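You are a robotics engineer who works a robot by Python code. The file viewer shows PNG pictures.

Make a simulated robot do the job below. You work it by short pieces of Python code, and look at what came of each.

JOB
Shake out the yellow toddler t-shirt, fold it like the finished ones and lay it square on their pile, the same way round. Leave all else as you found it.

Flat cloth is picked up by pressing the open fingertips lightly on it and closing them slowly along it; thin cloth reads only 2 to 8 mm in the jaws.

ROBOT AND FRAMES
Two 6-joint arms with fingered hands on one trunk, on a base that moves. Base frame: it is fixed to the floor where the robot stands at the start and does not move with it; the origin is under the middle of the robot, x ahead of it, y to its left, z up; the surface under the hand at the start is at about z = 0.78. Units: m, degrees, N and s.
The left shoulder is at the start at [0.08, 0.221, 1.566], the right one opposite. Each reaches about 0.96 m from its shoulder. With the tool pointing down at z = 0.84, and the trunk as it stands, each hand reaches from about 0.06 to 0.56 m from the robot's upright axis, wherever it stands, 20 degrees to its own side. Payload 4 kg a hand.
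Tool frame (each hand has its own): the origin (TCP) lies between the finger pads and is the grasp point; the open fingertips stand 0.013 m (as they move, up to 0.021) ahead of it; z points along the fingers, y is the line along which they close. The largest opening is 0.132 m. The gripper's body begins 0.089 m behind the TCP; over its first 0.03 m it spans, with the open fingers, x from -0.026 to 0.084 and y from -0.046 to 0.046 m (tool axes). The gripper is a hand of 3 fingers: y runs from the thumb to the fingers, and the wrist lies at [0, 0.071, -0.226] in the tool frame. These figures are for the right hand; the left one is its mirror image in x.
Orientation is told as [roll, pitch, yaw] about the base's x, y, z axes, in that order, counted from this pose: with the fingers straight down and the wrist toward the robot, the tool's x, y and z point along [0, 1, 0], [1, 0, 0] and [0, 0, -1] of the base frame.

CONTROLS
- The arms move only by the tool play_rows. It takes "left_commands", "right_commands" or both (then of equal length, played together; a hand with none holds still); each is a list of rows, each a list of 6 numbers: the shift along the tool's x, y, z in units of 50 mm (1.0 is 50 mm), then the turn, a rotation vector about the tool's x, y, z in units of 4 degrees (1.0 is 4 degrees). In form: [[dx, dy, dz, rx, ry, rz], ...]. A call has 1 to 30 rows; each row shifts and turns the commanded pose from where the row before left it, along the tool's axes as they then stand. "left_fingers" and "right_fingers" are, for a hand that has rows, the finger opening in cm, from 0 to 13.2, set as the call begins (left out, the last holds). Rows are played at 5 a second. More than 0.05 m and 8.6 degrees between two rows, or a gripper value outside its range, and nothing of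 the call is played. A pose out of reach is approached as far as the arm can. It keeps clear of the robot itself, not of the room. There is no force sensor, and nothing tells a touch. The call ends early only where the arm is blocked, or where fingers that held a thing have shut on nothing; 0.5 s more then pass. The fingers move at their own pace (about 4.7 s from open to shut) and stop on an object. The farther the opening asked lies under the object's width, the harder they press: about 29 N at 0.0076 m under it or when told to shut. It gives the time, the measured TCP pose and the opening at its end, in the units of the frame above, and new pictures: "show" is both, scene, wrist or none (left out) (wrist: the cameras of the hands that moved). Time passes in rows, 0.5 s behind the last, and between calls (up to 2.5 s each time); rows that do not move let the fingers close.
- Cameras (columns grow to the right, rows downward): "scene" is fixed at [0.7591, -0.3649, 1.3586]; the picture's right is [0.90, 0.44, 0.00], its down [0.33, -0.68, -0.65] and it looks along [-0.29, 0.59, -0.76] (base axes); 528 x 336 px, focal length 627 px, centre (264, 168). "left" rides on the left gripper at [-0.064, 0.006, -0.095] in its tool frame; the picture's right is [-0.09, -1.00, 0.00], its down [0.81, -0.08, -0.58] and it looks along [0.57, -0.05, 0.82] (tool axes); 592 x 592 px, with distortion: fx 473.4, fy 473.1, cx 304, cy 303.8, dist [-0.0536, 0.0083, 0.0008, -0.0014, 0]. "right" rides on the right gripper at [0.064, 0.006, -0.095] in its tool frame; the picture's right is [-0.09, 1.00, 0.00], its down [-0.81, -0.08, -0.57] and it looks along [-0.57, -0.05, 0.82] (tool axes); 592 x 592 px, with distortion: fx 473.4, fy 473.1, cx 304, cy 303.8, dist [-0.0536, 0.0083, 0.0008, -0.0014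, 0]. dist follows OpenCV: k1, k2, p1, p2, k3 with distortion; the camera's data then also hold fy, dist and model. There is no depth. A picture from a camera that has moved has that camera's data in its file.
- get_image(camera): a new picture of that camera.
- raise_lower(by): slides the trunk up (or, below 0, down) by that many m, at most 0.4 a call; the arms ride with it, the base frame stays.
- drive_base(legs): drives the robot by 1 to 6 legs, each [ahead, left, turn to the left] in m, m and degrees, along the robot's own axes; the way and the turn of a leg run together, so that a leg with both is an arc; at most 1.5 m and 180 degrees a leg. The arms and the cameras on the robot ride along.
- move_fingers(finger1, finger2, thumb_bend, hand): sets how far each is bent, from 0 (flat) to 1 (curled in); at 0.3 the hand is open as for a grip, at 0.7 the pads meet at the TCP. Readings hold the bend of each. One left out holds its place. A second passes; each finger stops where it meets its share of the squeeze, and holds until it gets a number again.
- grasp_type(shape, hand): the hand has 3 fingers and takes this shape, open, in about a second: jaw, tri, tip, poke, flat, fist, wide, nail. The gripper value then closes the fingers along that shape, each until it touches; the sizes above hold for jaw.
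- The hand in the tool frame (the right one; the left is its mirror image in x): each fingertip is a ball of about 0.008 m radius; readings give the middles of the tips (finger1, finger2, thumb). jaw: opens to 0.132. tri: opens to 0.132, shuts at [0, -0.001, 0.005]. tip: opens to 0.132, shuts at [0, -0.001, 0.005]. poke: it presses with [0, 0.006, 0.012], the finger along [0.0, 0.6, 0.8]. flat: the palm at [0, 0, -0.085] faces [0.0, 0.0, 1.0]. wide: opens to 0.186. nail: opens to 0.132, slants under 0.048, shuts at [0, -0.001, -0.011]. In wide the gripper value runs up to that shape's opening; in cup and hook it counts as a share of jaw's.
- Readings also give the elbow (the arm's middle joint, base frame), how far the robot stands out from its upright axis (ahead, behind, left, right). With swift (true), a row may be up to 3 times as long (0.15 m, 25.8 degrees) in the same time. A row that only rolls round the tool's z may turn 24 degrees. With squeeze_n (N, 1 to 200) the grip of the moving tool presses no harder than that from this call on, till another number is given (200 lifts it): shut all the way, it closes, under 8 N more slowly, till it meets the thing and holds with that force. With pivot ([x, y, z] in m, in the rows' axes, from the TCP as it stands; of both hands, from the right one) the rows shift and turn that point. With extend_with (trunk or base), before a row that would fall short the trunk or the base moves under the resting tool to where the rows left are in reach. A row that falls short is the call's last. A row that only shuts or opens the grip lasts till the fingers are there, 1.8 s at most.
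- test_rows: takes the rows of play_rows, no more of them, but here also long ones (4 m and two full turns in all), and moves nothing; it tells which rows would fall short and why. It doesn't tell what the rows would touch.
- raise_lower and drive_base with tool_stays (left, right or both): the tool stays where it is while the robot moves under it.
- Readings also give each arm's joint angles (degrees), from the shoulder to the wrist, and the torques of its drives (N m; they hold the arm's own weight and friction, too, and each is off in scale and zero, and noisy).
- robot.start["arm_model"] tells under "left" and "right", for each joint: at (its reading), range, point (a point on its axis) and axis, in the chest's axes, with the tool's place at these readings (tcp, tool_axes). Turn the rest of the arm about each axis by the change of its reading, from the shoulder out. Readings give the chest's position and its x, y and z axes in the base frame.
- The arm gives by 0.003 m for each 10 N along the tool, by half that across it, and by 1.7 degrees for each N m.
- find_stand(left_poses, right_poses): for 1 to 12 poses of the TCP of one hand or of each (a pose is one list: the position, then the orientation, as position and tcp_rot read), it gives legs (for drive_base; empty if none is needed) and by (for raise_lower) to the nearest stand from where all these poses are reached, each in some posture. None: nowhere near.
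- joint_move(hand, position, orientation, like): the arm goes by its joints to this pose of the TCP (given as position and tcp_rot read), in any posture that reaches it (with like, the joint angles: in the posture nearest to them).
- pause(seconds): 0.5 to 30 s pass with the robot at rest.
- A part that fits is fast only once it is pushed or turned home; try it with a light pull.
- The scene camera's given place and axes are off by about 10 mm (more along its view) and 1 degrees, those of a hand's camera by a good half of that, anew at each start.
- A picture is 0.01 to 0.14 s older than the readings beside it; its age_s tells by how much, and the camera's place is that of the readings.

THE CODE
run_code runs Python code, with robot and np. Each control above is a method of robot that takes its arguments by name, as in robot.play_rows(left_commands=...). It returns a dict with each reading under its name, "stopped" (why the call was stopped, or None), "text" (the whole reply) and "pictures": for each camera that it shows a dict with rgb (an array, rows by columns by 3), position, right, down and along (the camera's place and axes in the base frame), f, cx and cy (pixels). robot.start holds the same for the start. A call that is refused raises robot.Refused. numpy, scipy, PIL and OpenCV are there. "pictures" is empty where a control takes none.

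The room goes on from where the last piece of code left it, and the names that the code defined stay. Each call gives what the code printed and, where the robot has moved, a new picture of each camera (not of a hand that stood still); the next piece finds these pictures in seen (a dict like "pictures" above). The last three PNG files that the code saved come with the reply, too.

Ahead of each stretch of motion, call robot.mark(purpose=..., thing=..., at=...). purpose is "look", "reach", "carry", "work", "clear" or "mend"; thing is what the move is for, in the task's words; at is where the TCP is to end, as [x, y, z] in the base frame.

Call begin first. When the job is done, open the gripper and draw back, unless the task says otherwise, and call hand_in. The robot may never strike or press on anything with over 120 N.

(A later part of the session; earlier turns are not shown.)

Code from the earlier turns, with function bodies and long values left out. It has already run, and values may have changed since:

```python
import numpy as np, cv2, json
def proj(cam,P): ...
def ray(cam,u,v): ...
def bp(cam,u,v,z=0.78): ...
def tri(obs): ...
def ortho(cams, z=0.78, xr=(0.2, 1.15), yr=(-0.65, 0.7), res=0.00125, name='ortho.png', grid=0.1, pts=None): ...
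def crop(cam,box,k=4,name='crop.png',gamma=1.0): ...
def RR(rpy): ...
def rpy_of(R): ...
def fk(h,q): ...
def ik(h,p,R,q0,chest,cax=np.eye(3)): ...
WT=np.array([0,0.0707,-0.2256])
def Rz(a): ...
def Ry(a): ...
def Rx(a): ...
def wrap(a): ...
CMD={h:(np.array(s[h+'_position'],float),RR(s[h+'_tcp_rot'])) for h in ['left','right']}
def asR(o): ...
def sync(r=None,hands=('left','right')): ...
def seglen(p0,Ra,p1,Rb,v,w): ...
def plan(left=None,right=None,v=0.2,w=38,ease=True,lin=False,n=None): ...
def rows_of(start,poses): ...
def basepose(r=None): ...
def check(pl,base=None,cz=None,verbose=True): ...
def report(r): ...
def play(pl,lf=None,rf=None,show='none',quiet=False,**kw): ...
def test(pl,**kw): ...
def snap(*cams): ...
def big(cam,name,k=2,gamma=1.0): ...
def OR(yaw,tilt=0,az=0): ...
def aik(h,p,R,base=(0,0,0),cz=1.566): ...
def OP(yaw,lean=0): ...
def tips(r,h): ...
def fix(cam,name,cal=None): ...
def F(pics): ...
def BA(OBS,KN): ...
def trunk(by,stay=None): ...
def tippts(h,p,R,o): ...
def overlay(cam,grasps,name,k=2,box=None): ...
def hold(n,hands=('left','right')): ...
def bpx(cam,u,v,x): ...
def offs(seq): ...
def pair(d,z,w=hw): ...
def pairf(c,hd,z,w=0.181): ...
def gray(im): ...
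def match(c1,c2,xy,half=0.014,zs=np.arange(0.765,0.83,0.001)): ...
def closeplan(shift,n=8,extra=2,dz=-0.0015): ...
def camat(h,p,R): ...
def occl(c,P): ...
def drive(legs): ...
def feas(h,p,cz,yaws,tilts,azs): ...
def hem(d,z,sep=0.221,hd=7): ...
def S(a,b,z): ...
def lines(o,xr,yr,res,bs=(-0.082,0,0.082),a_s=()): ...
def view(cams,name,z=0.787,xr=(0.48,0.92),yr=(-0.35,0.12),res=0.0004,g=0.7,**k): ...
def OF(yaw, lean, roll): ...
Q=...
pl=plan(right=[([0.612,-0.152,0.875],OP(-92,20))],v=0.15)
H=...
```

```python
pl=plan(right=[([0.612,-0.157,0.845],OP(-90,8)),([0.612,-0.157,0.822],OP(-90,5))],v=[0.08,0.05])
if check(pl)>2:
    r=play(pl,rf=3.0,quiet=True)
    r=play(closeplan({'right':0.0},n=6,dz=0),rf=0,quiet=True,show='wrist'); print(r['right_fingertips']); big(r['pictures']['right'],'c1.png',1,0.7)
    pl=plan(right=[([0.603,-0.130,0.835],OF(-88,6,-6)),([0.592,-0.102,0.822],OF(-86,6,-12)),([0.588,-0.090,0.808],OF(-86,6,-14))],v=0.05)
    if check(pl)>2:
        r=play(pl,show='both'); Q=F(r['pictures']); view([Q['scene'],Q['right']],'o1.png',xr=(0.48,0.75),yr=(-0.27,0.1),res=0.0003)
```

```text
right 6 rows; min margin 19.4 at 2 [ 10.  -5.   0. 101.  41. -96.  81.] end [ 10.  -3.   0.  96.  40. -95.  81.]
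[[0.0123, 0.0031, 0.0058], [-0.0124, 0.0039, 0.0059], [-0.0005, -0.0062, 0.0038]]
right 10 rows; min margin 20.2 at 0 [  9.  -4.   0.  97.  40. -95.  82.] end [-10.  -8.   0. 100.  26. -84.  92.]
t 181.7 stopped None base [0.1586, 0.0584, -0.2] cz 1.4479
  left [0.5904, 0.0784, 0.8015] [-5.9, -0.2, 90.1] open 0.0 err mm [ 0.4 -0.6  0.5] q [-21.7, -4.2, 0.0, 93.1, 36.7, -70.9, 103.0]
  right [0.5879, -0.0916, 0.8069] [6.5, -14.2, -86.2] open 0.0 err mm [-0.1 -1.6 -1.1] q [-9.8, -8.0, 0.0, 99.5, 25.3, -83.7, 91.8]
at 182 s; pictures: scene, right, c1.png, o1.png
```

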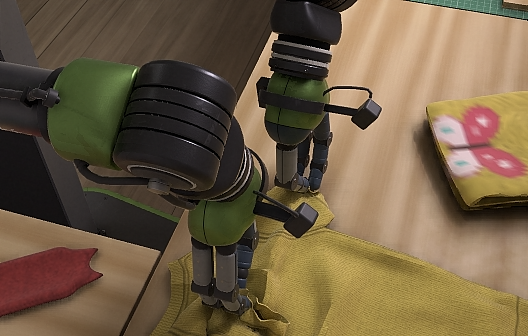

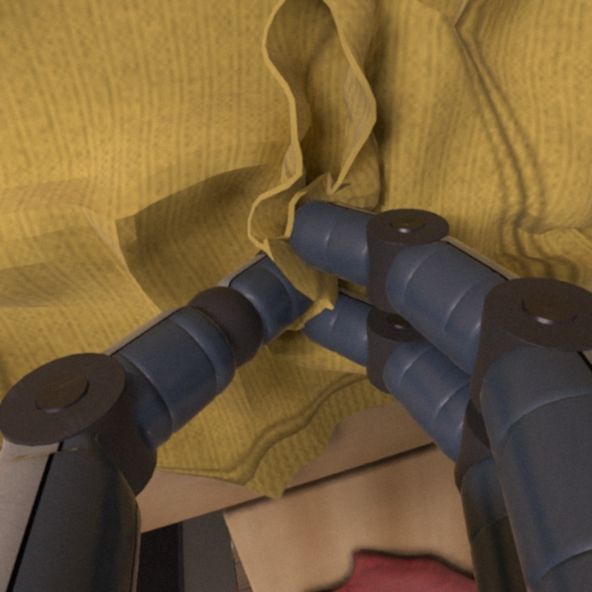

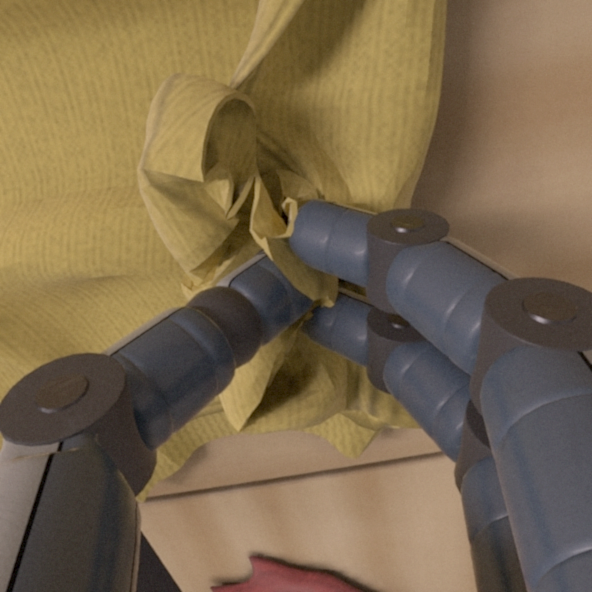

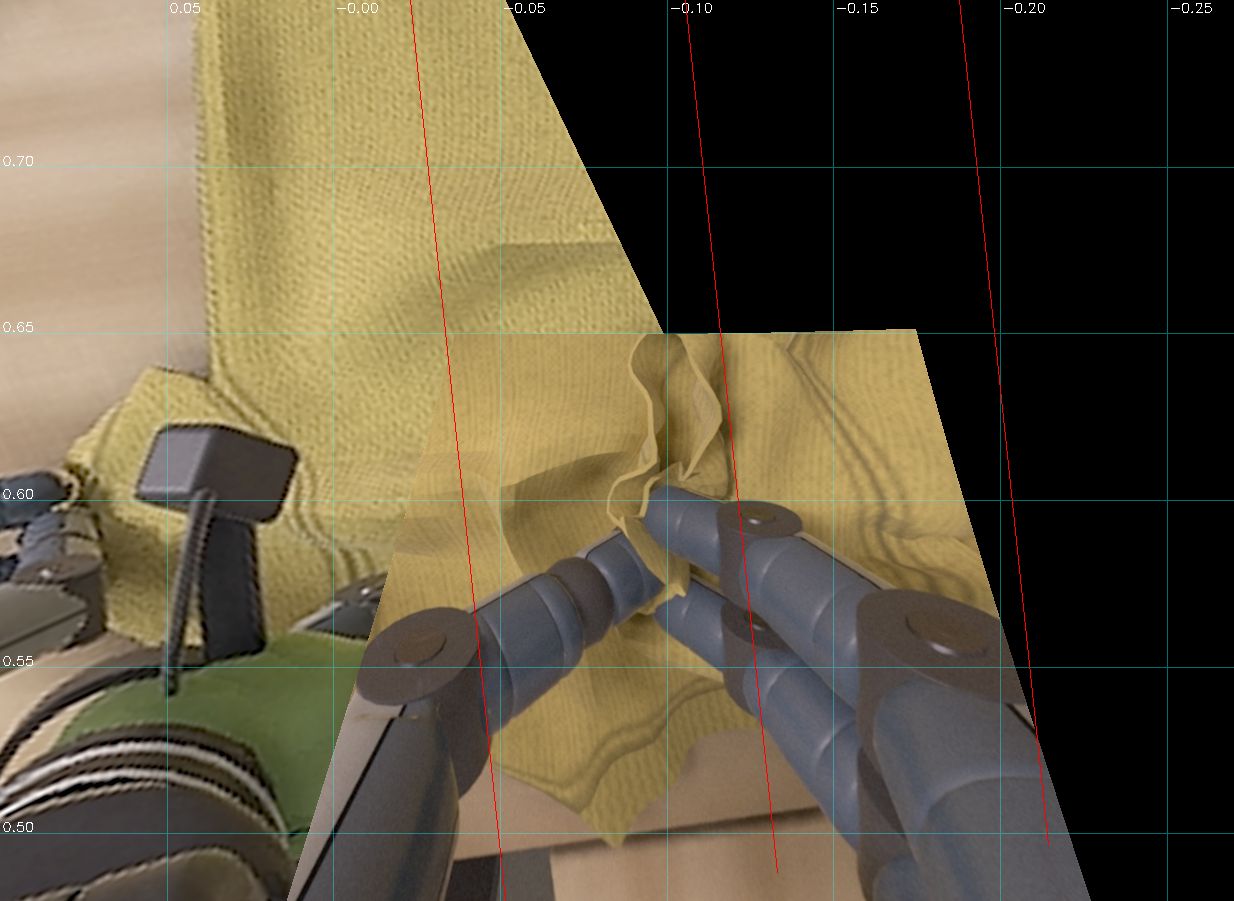

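```python
robot.mark(purpose='clear',thing='the right sleeve of the yellow t-shirt',at=[0.61,-0.04,0.83])
pl=plan(right=[([0.592,-0.079,0.808],OF(-86,5,-8))],n=4,ease=False)
r=play(pl,rf=2.4,quiet=True)
pl=plan(right=[([0.606,-0.052,0.807],OF(-86,4,-2)),([0.612,-0.04,0.825],OF(-86,7,0)),([0.64,-0.09,0.885],OP(-88,20)),([0.70,-0.20,0.95],OP(-88,33))],v=[0.05,0.07,0.15,0.2])
if check(pl)>2:
    r=play(pl,rf=2.4,show='none',quiet=True) if False else None
    p1={'right':pl['right'][:7]}; p2={'right':pl['right'][7:]}
    r=play(p1,quiet=True); r=play(p2,rf=7,show='both'); Q0=r['pictures']; Q=F(Q0); view([Q['scene'],Q['right']],'o1.png')
```

```text
right 12 rows; min margin 22.8 at 11 [ 18.  -2.   0. 111.  48. -92.  67.] end [ 18.  -2.   0. 111.  48. -92.  67.]
t 186.8 stopped None base [0.1586, 0.0584, -0.2] cz 1.4479
  left [0.5904, 0.0782, 0.8015] [-5.9, -0.2, 90.1] open 0.0 err mm [ 0.4 -0.8  0.5] q [-21.7, -4.2, 0.0, 93.1, 36.7, -70.9, 103.0]
  right [0.6995, -0.2015, 0.9491] [33.0, 0.0, -88.0] open 0.0693 err mm [-0.5 -1.5 -0.9] q [18.4, -2.8, 0.0, 110.4, 48.5, -92.0, 66.0]
at 187 s; pictures: scene, right, o1.png
```

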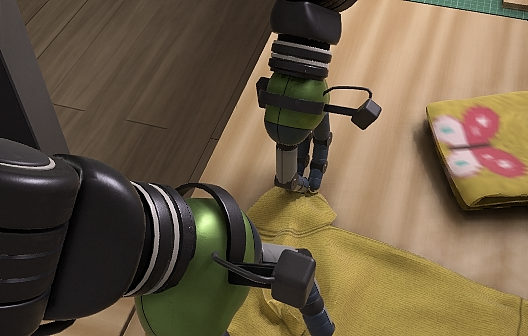

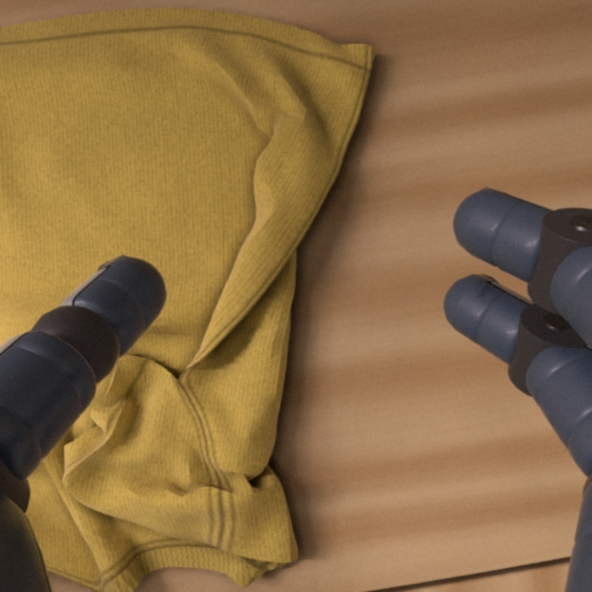

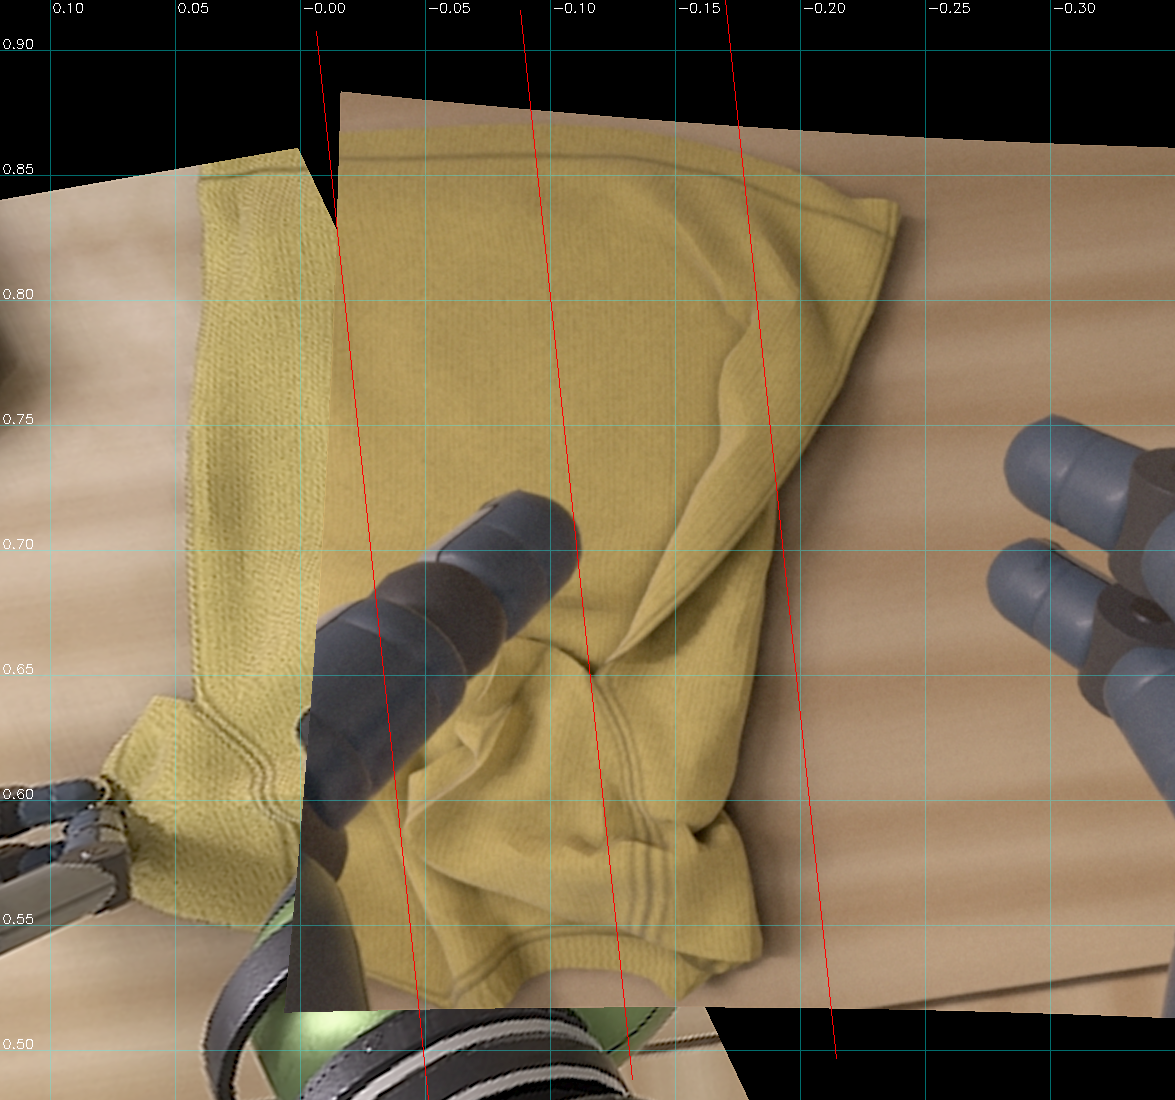

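```python
AX=dict(N=np.array([0.52,-0.112]),hd=2.3)
robot.mark(purpose='reach',thing='the right hem corner of the yellow t-shirt',at=[0.827,-0.222,0.795])
r=trunk(-0.07,'left'); sync(hands=('right',))
pl=plan(right=[([0.835,-0.225,0.85],OP(-105,12))],v=0.15)
if check(pl)>2:
    r=play(pl,rf=3.0,show='wrist'); Q=F(r['pictures'])
    GR=('right',[0.8266,-0.222,0.794],OP(-108,4),0.03); overlay(Q['right'],[GR],'c1.png',3,(130,150,430,450))
```

```text
t 188.6 stopped None base [0.1586, 0.0584, -0.2] cz 1.3779
  left [0.5904, 0.0781, 0.8017] [-5.9, -0.2, 90.1] open 0.0 err mm [ 0.4 -0.9  0.7] q [-21.8, -4.5, 0.0, 105.1, 34.9, -80.4, 110.1]
  right [0.6998, -0.2011, 0.879] [33.1, -0.1, -88.1] open 0.0693 err mm [-0.2 -1.1 -1. ] q [18.3, -2.8, 0.0, 110.4, 48.4, -91.8, 66.1]
right 6 rows; min margin 23.3 at 0 [ 17.   0.   0. 108.  47. -92.  70.] end [ 12.  27.   0.  72.  40. -86.  90.]
t 190.5 stopped None base [0.1586, 0.0584, -0.2] cz 1.3779
  left [0.5904, 0.078, 0.8012] [-5.9, -0.2, 90.1] open 0.0 err mm [ 0.4 -1.   0.2] q [-21.8, -4.6, 0.0, 105.2, 34.9, -80.3, 110.1]
  right [0.8349, -0.2244, 0.8496] [11.7, -0.1, -104.8] open 0.0296 err mm [-0.1  0.6 -0.4] q [12.4, 26.4, 0.0, 72.1, 39.5, -86.0, 89.7]
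at 191 s; pictures: scene, right, c1.png
```

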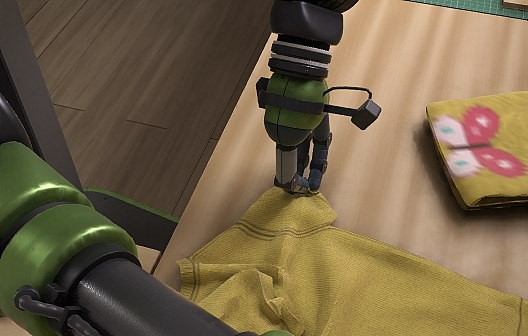

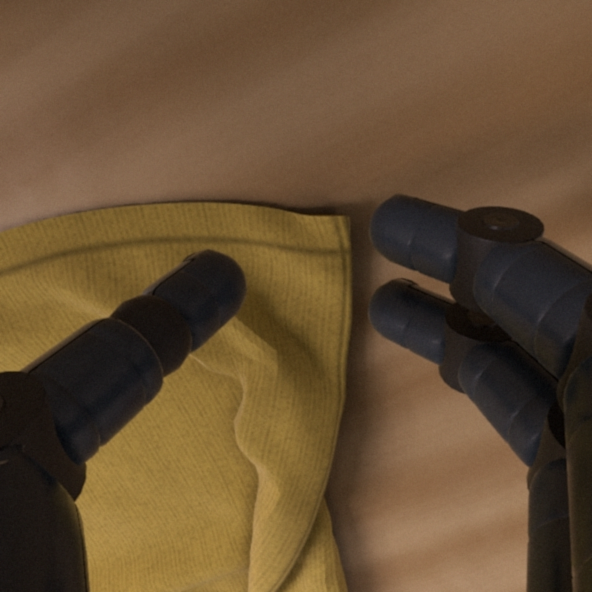

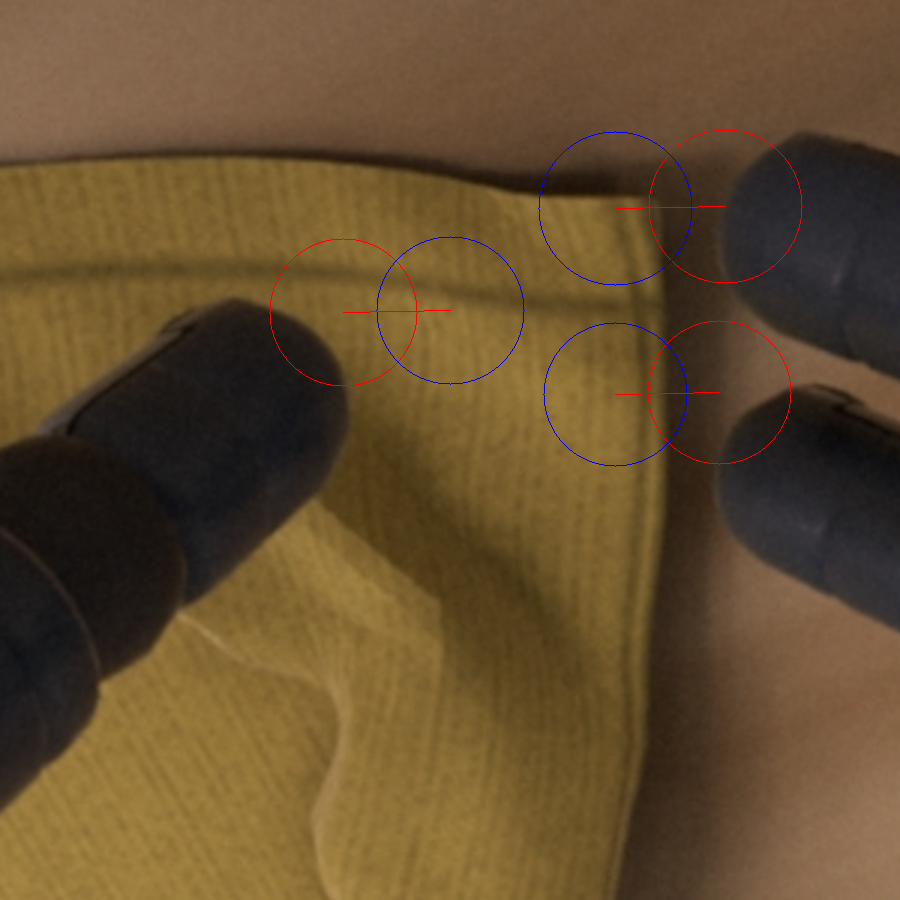

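```python
pl=plan(right=[([0.825,-0.2215,0.794],OP(-108,4))],v=0.06)
r=play(pl,quiet=True)
r=play(closeplan({'right':-0.004},n=6,dz=-0.0005),rf=0,quiet=True); print(r['right_fingertips'])
robot.mark(purpose='work',thing='fold the right side of the yellow t-shirt in',at=[0.851,-0.148,0.812])
pl=plan(right=[([0.834,-0.210,0.826],OF(-104,7,-4)),([0.846,-0.184,0.843],OF(-98,10,-14)),([0.851,-0.158,0.834],OF(-93,10,-25)),([0.852,-0.146,0.812],OF(-90,8,-32))],v=0.05)
if check(pl)>2:
    r=play(pl,show='both'); Q=F(r['pictures']); view([Q['scene'],Q['right']],'o1.png',xr=(0.65,0.92),yr=(-0.27,0.08),res=0.0003)
```

```text
[[0.0115, 0.0034, 0.0062], [-0.0123, 0.004, 0.0052], [0.0001, -0.0085, 0.003]]
right 14 rows; min margin 29.6 at 6 [  4.  29.   0.  69.  28. -85.  90.] end [ -8.  34.   0.  54.   7. -80.  91.]
t 198.9 stopped None base [0.1586, 0.0584, -0.2] cz 1.378
  left [0.5905, 0.0784, 0.8013] [-5.9, -0.2, 90.1] open 0.0 err mm [ 0.5 -0.6  0.3] q [-21.8, -4.6, 0.0, 105.3, 34.9, -80.3, 110.1]
  right [0.8521, -0.1453, 0.8118] [9.3, -32.1, -90.3] open 0.0 err mm [ 0.1  0.7 -0.2] q [-7.6, 33.6, 0.0, 54.9, 7.3, -80.2, 91.6]
at 199 s; pictures: scene, right, o1.png
```

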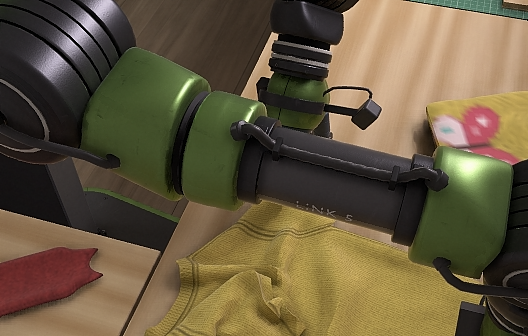

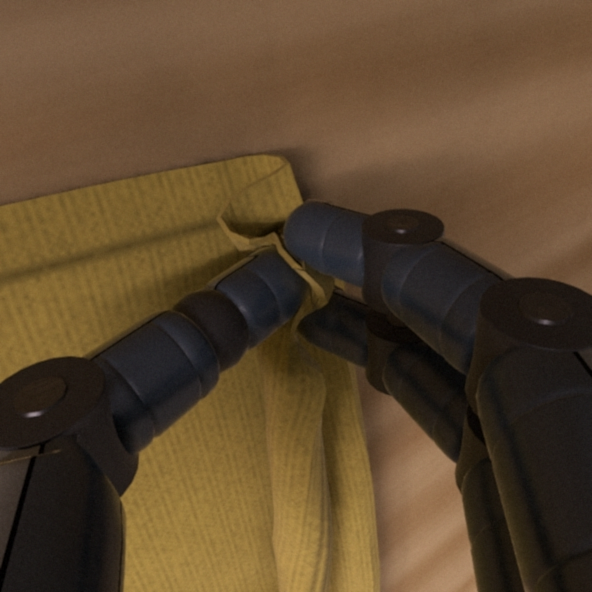

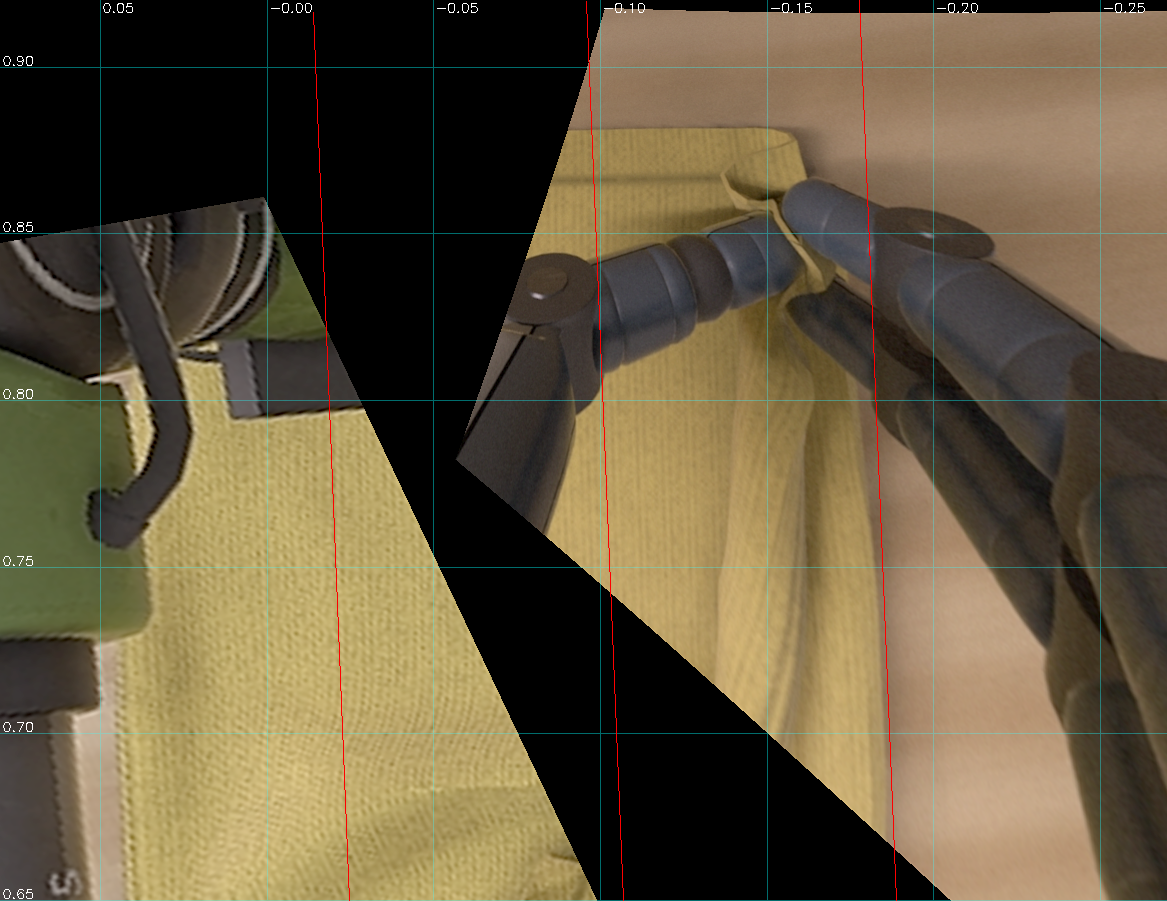

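```python
pl=plan(right=[([0.855,-0.128,0.812],OF(-90,8,-33)),([0.856,-0.113,0.808],OF(-90,8,-33))],v=0.05)
if check(pl)>2:
    r=play(pl,show='wrist',quiet=True); Q=F(r['pictures']); view([Q['right']],'o1.png',xr=(0.65,0.92),yr=(-0.27,0.0),res=0.0003)
```

```text
right 5 rows; min margin 35.2 at 0 [ -8.  34.   0.  54.   7. -80.  92.] end [-11.  36.   0.  49.   6. -77.  95.]
at 202 s; pictures: scene, right, o1.png
```

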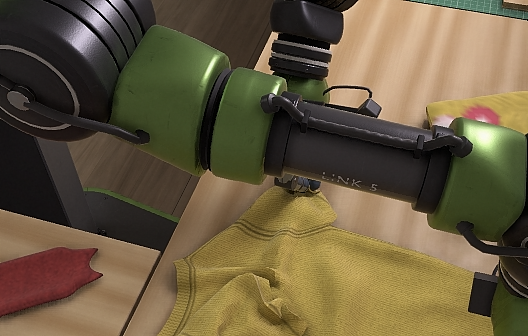

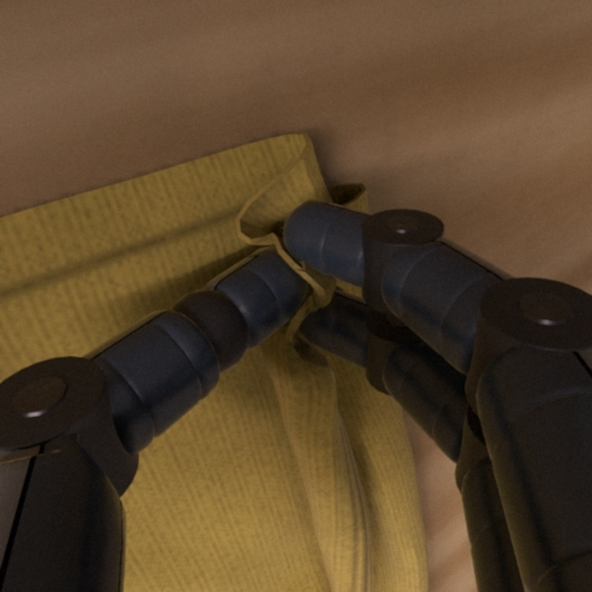

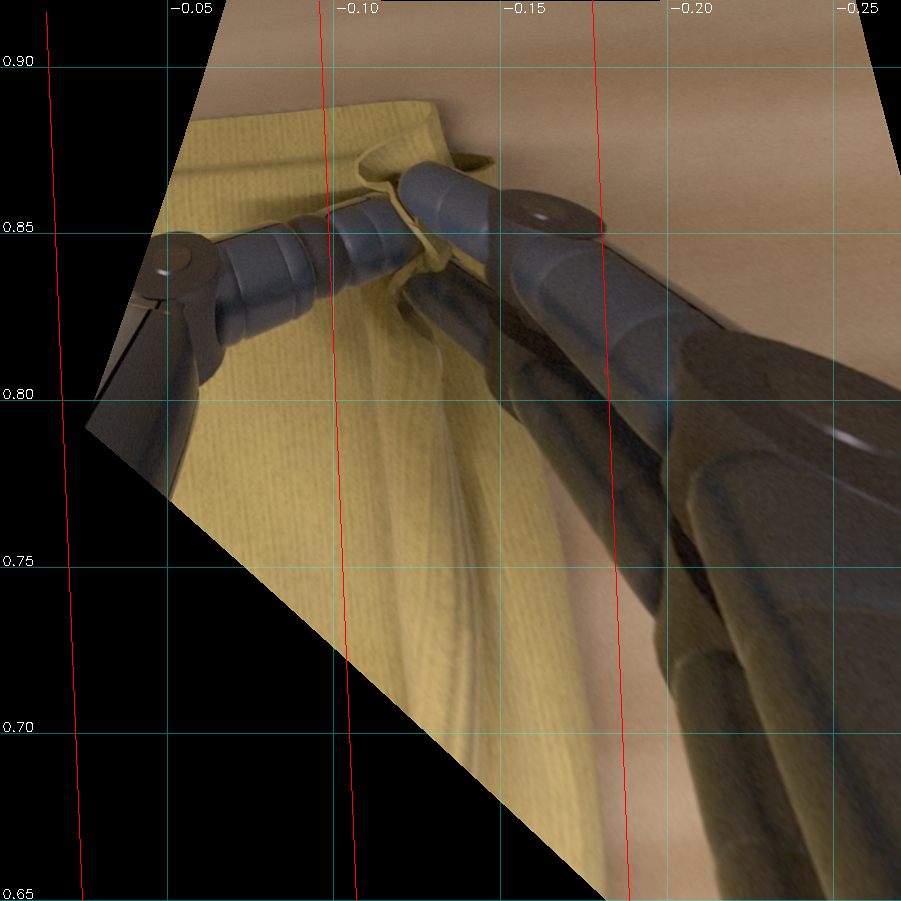

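```python
robot.mark(purpose='clear',thing='the right hem corner of the yellow t-shirt',at=[0.80,-0.16,0.95])
r=play({'right':[(CMD['right'][0]+[0,0,0.001*i],CMD['right'][1]) for i in range(1,5)]},rf=2.2,quiet=True)
pl=plan(right=[([0.855,-0.108,0.835],OF(-90,10,-26)),([0.82,-0.135,0.90],OF(-89,22,-12)),([0.745,-0.17,1.0],OP(-88,35))],v=[0.07,0.15,0.2])
if check(pl)>2:
    r=play({'right':pl['right'][:3]},quiet=True); r=play({'right':pl['right'][3:]},rf=10,show='both'); Q0=r['pictures']; Q=F(Q0); view([Q['scene'],Q['right']],'o1.png')
```

```text
right 9 rows; min margin 15.6 at 8 [ 12.   8.   0. 118.  48. -99.  83.] end [ 12.   8.   0. 118.  48. -99.  83.]
t 207.8 stopped None base [0.1586, 0.0584, -0.2] cz 1.3779
  left [0.5902, 0.0786, 0.8015] [-5.9, -0.2, 90.1] open 0.0 err mm [ 0.2 -0.4  0.5] q [-21.7, -4.6, 0.0, 105.2, 34.9, -80.4, 110.1]
  right [0.7448, -0.1692, 0.9996] [34.9, -0.2, -87.7] open 0.1015 err mm [-0.2  0.8 -0.4] q [12.0, 8.0, 0.0, 118.7, 47.6, -99.4, 82.6]
at 208 s; pictures: scene, right, o1.png
```

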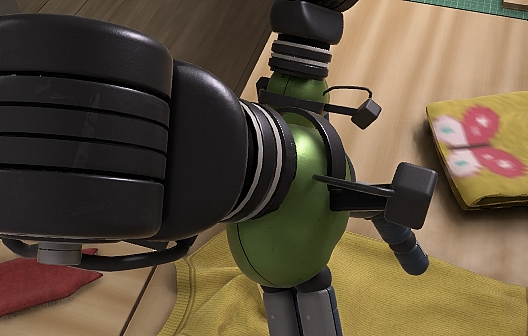

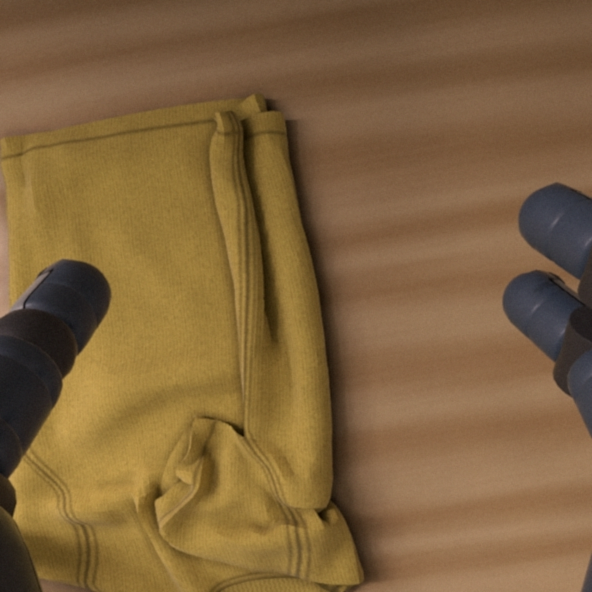

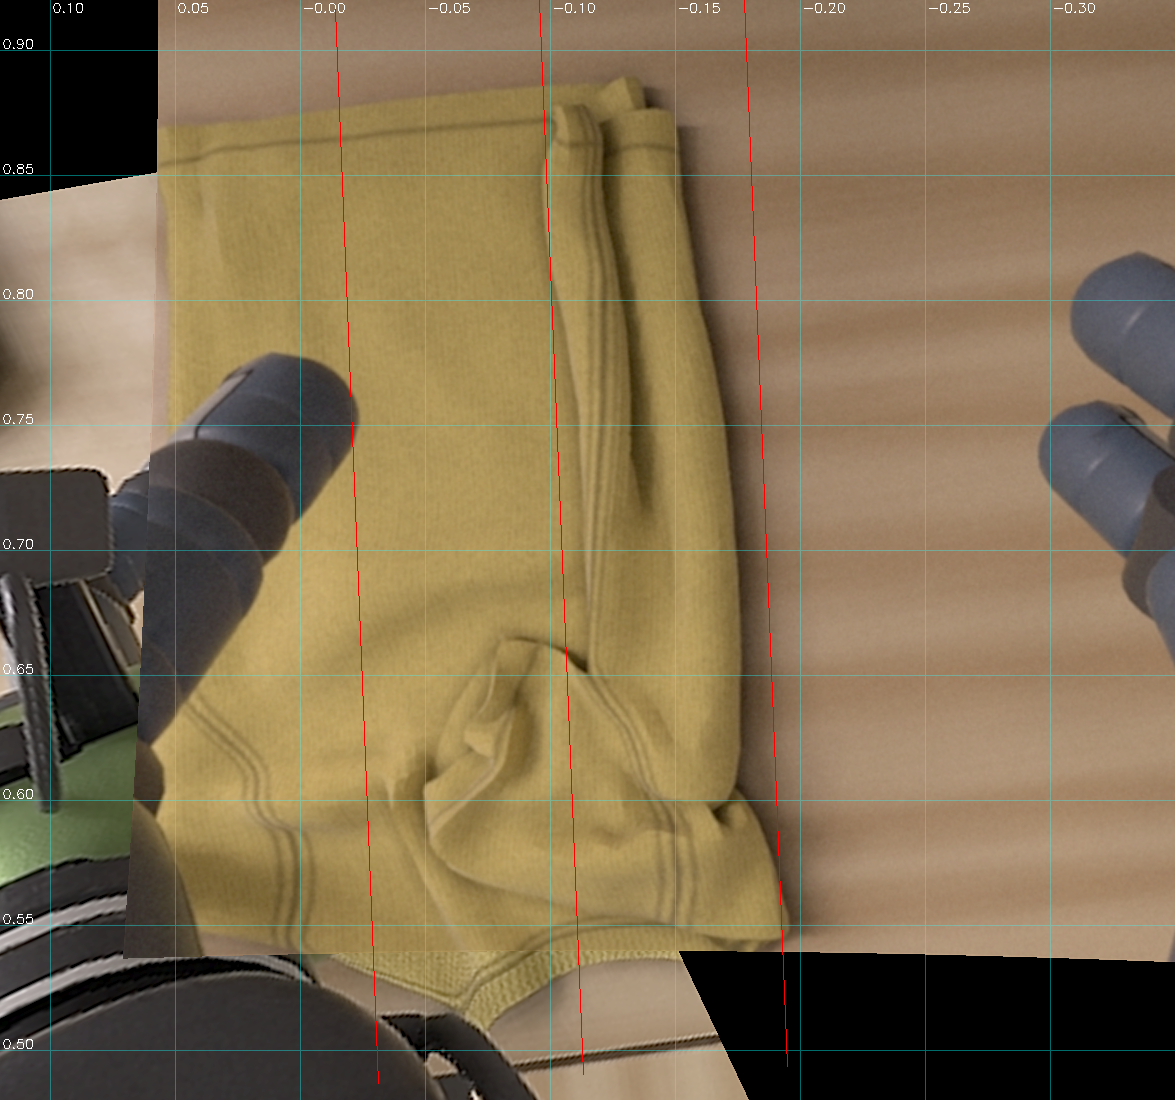

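```python
AX=dict(N=np.array([0.52,-0.117]),hd=5.5)
robot.mark(purpose='work',thing='fold the left sleeve of the yellow t-shirt in',at=S(0.085,-0.008,0.815).round(3).tolist())
Lw=[(S(0.087,0.186,0.826),OF(92,-7,0)),(S(0.086,0.155,0.864),OF(93,-9,4)),(S(0.085,0.095,0.886),OF(95,-10,11)),(S(0.085,0.04,0.872),OF(95,-10,18)),(S(0.085,0.004,0.842),OF(95,-8,24)),(S(0.085,-0.008,0.818),OF(95,-7,26))]
Rw=[([0.735,-0.22,0.995],OP(-92,35)),([0.72,-0.29,0.98],OP(-98,35)),([0.705,-0.34,0.965],OP(-103,35))]; Rw=Rw+[Rw[-1]]*3
pl=plan(left=Lw,right=Rw,v=[0.1,0.12,0.12,0.09,0.07,0.05])
print(Lw[-1][0]+Lw[-1][1]@WT, Rw[-1][0]+Rw[-1][1]@WT)
if check(pl)>2:
    r=play(pl,show='both'); Q=F(r['pictures']); view([Q['right'],Q['scene'],Q['left']],'o1.png',bs=(-0.076,0,0.088))
```

```text
[ 0.58192069 -0.15363523  1.05035337] [ 0.5630136  -0.37977956  1.1498007 ]
left 19 rows; min margin 26.9 at 9 [-43.  11.   0. 103.  12. -88. 136.] end [-51.  28.   0.  67.   3. -80. 143.]
right 19 rows; min margin 14.4 at 4 [  24.    7.    0.  118.   50. -101.   79.] end [  33.    6.    0.  115.   50. -100.   75.]
t 212.4 stopped None base [0.1586, 0.0584, -0.2] cz 1.3779
  left [0.6065, -0.1181, 0.8179] [-6.8, -26.0, 95.2] open 0.0 err mm [ 1.1 -1.3 -0.1] q [-51.6, 27.6, 0.0, 66.8, 3.3, -79.5, 143.0]
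  right [0.7057, -0.3401, 0.9651] [34.9, 0.2, -102.6] open 0.1015 err mm [ 0.7 -0.1  0.1] q [33.8, 5.9, 0.0, 114.9, 50.4, -99.8, 74.5]
at 212 s; pictures: scene, right, left, o1.png
```

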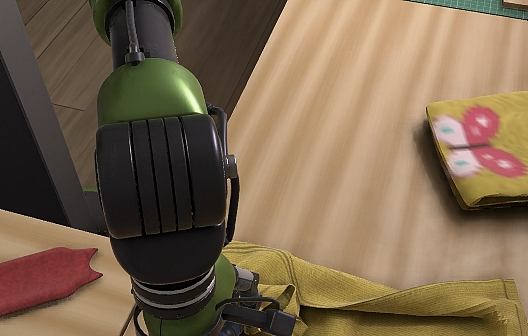

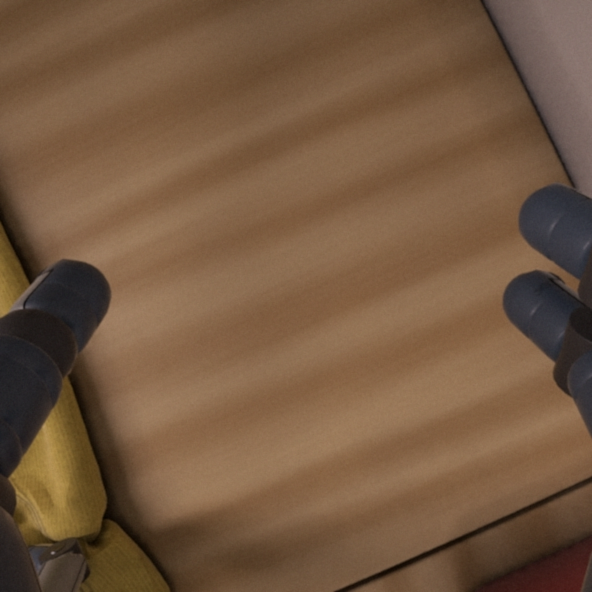

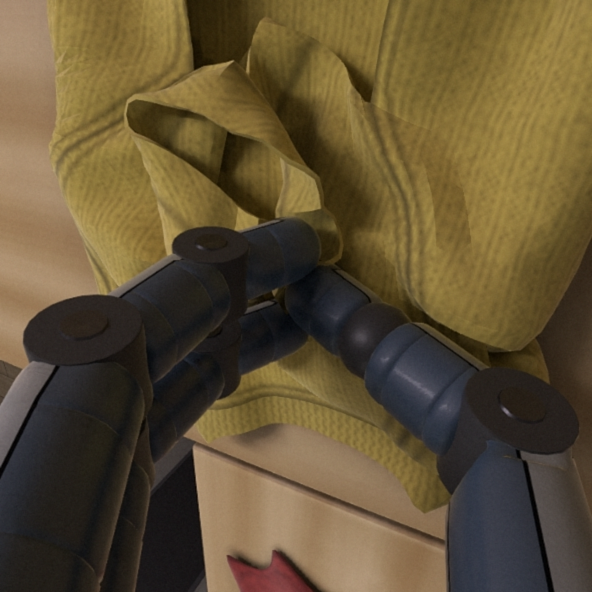

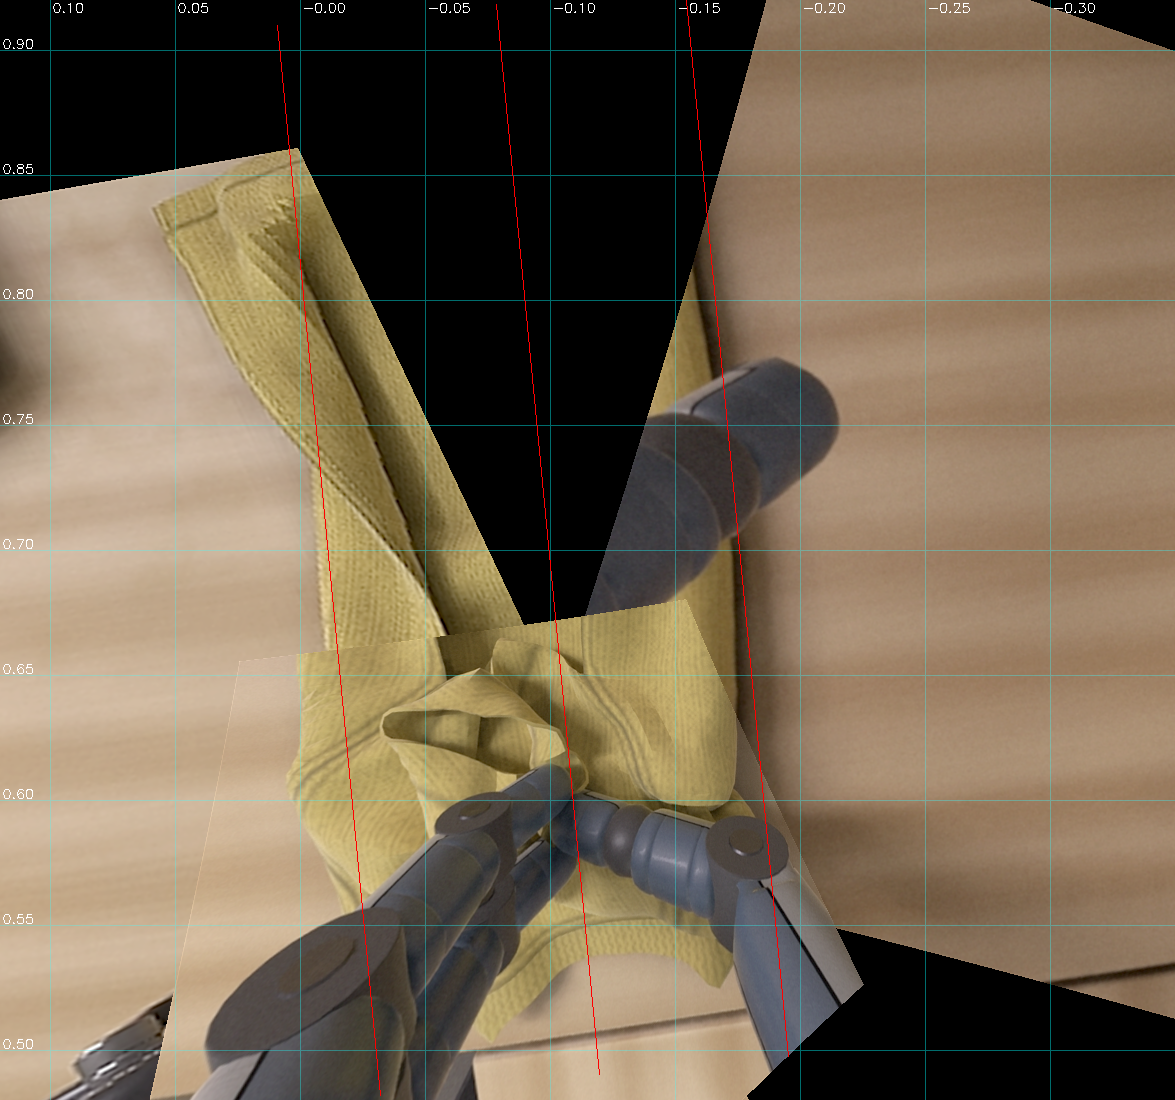

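```python
pl=plan(left=[(S(0.088,-0.024,0.820),OF(95,-7,27)),(S(0.09,-0.035,0.814),OF(95,-7,27))],v=0.04)
if check(pl)>2:
    r=play(pl,show='both'); Q=F(r['pictures']); view([Q['scene'],Q['left']],'o1.png',z=0.792,xr=(0.48,0.8),yr=(-0.25,0.08),res=0.0003,bs=(-0.076,0,0.088))
```

```text
left 5 rows; min margin 28.3 at 4 [-53.  33.   0.  57.   3. -76. 144.] end [-53.  33.   0.  57.   3. -76. 144.]
t 213.9 stopped None base [0.1586, 0.0584, -0.2] cz 1.3779
  left [0.6135, -0.1443, 0.8136] [-6.8, -27.3, 95.2] open 0.0 err mm [ 0.6 -1.1 -0.4] q [-52.9, 33.6, 0.0, 56.1, 2.3, -75.8, 144.1]
  right [0.7057, -0.3401, 0.9652] [34.9, 0.2, -102.6] open 0.1015 err mm [ 0.7 -0.1  0.2] q [33.8, 5.9, 0.0, 114.9, 50.4, -99.8, 74.5]
at 214 s; pictures: scene, left, o1.png
```

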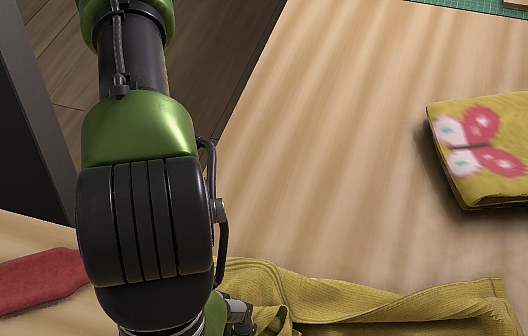

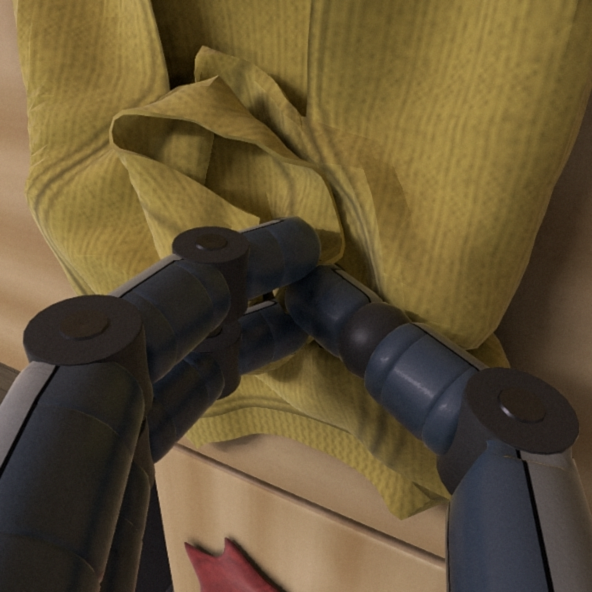

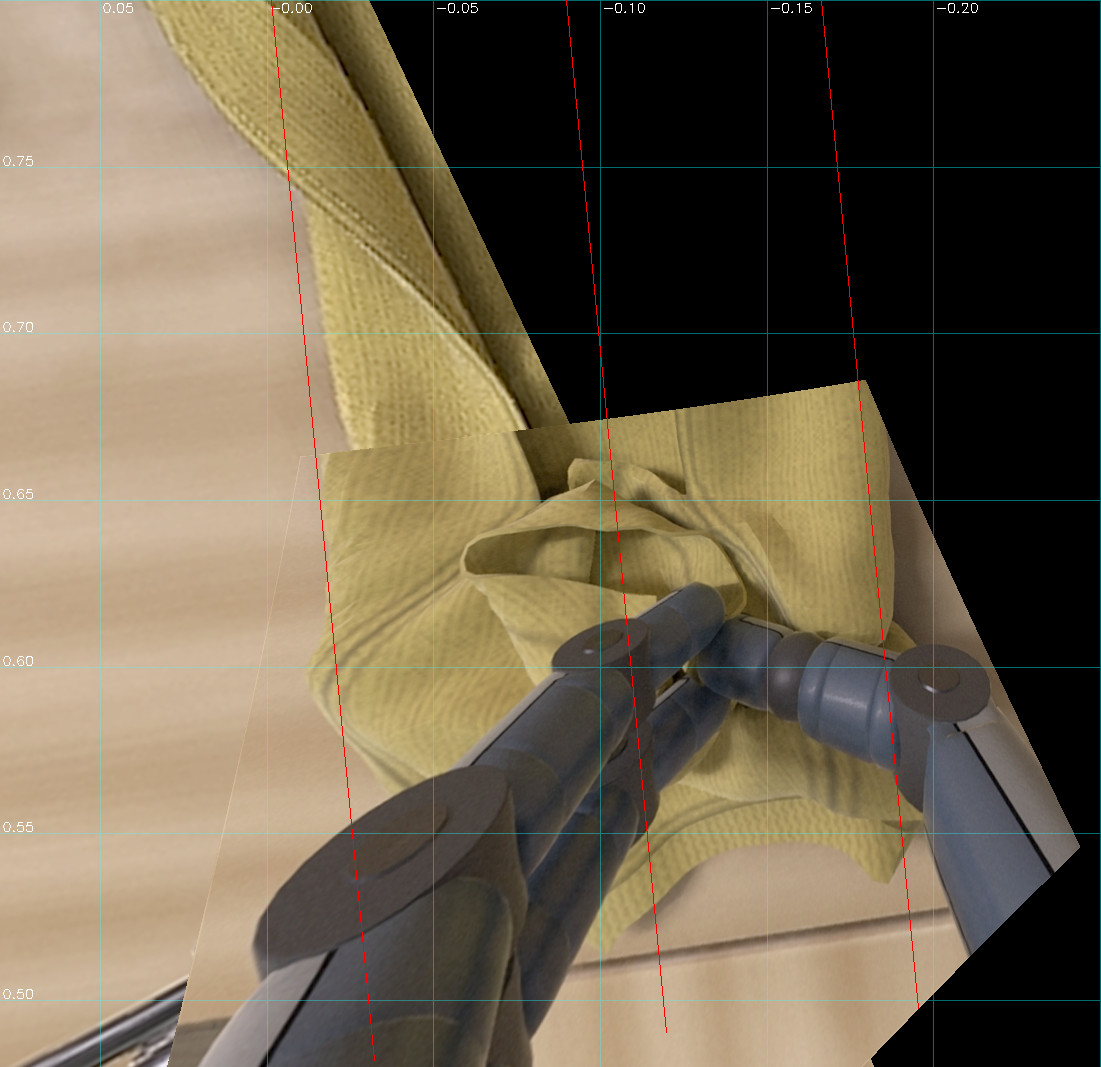

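```python
robot.mark(purpose='clear',thing='the left sleeve of the yellow t-shirt',at=[0.70,-0.08,1.0])
r=play({'left':[(CMD['left'][0]+[0,0,0.001*i],CMD['left'][1]) for i in range(1,5)]},lf=2.4,quiet=True)
pl=plan(left=[(CMD['left'][0]+[0,-0.008,0.03],OF(95,-10,22)),([0.65,-0.115,0.92],OF(95,-22,10)),([0.695,-0.07,1.02],OP(95,-35))],v=[0.07,0.15,0.2])
if check(pl)>2:
    r=play({'left':pl['left'][:3]},quiet=True); r=play({'left':pl['left'][3:]},lf=10,show='both'); Q0=r['pictures']; Q=F(Q0); view([Q['left']],'o1.png',z=0.79,bs=(-0.076,0,0.088),g=0.85); crop(Q['scene'],(150,200,528,336),3,'c1.png',0.8)
```

```text
left 10 rows; min margin 28.3 at 0 [-53.  33.   0.  59.   3. -77. 144.] end [-42.  16.   0. 112.   7. -77. 126.]
t 218.9 stopped None base [0.1586, 0.0584, -0.2] cz 1.3779
  left [0.6953, -0.0706, 1.0192] [-34.9, -0.1, 95.0] open 0.1006 err mm [ 0.3 -0.6 -0.8] q [-42.2, 15.5, 0.0, 112.1, 6.6, -76.8, 125.7]
  right [0.7057, -0.3401, 0.9652] [34.9, 0.2, -102.6] open 0.1015 err mm [ 0.7 -0.1  0.2] q [33.8, 6.0, 0.0, 114.8, 50.5, -99.8, 74.5]
at 219 s; pictures: scene, left, o1.png, c1.png
```

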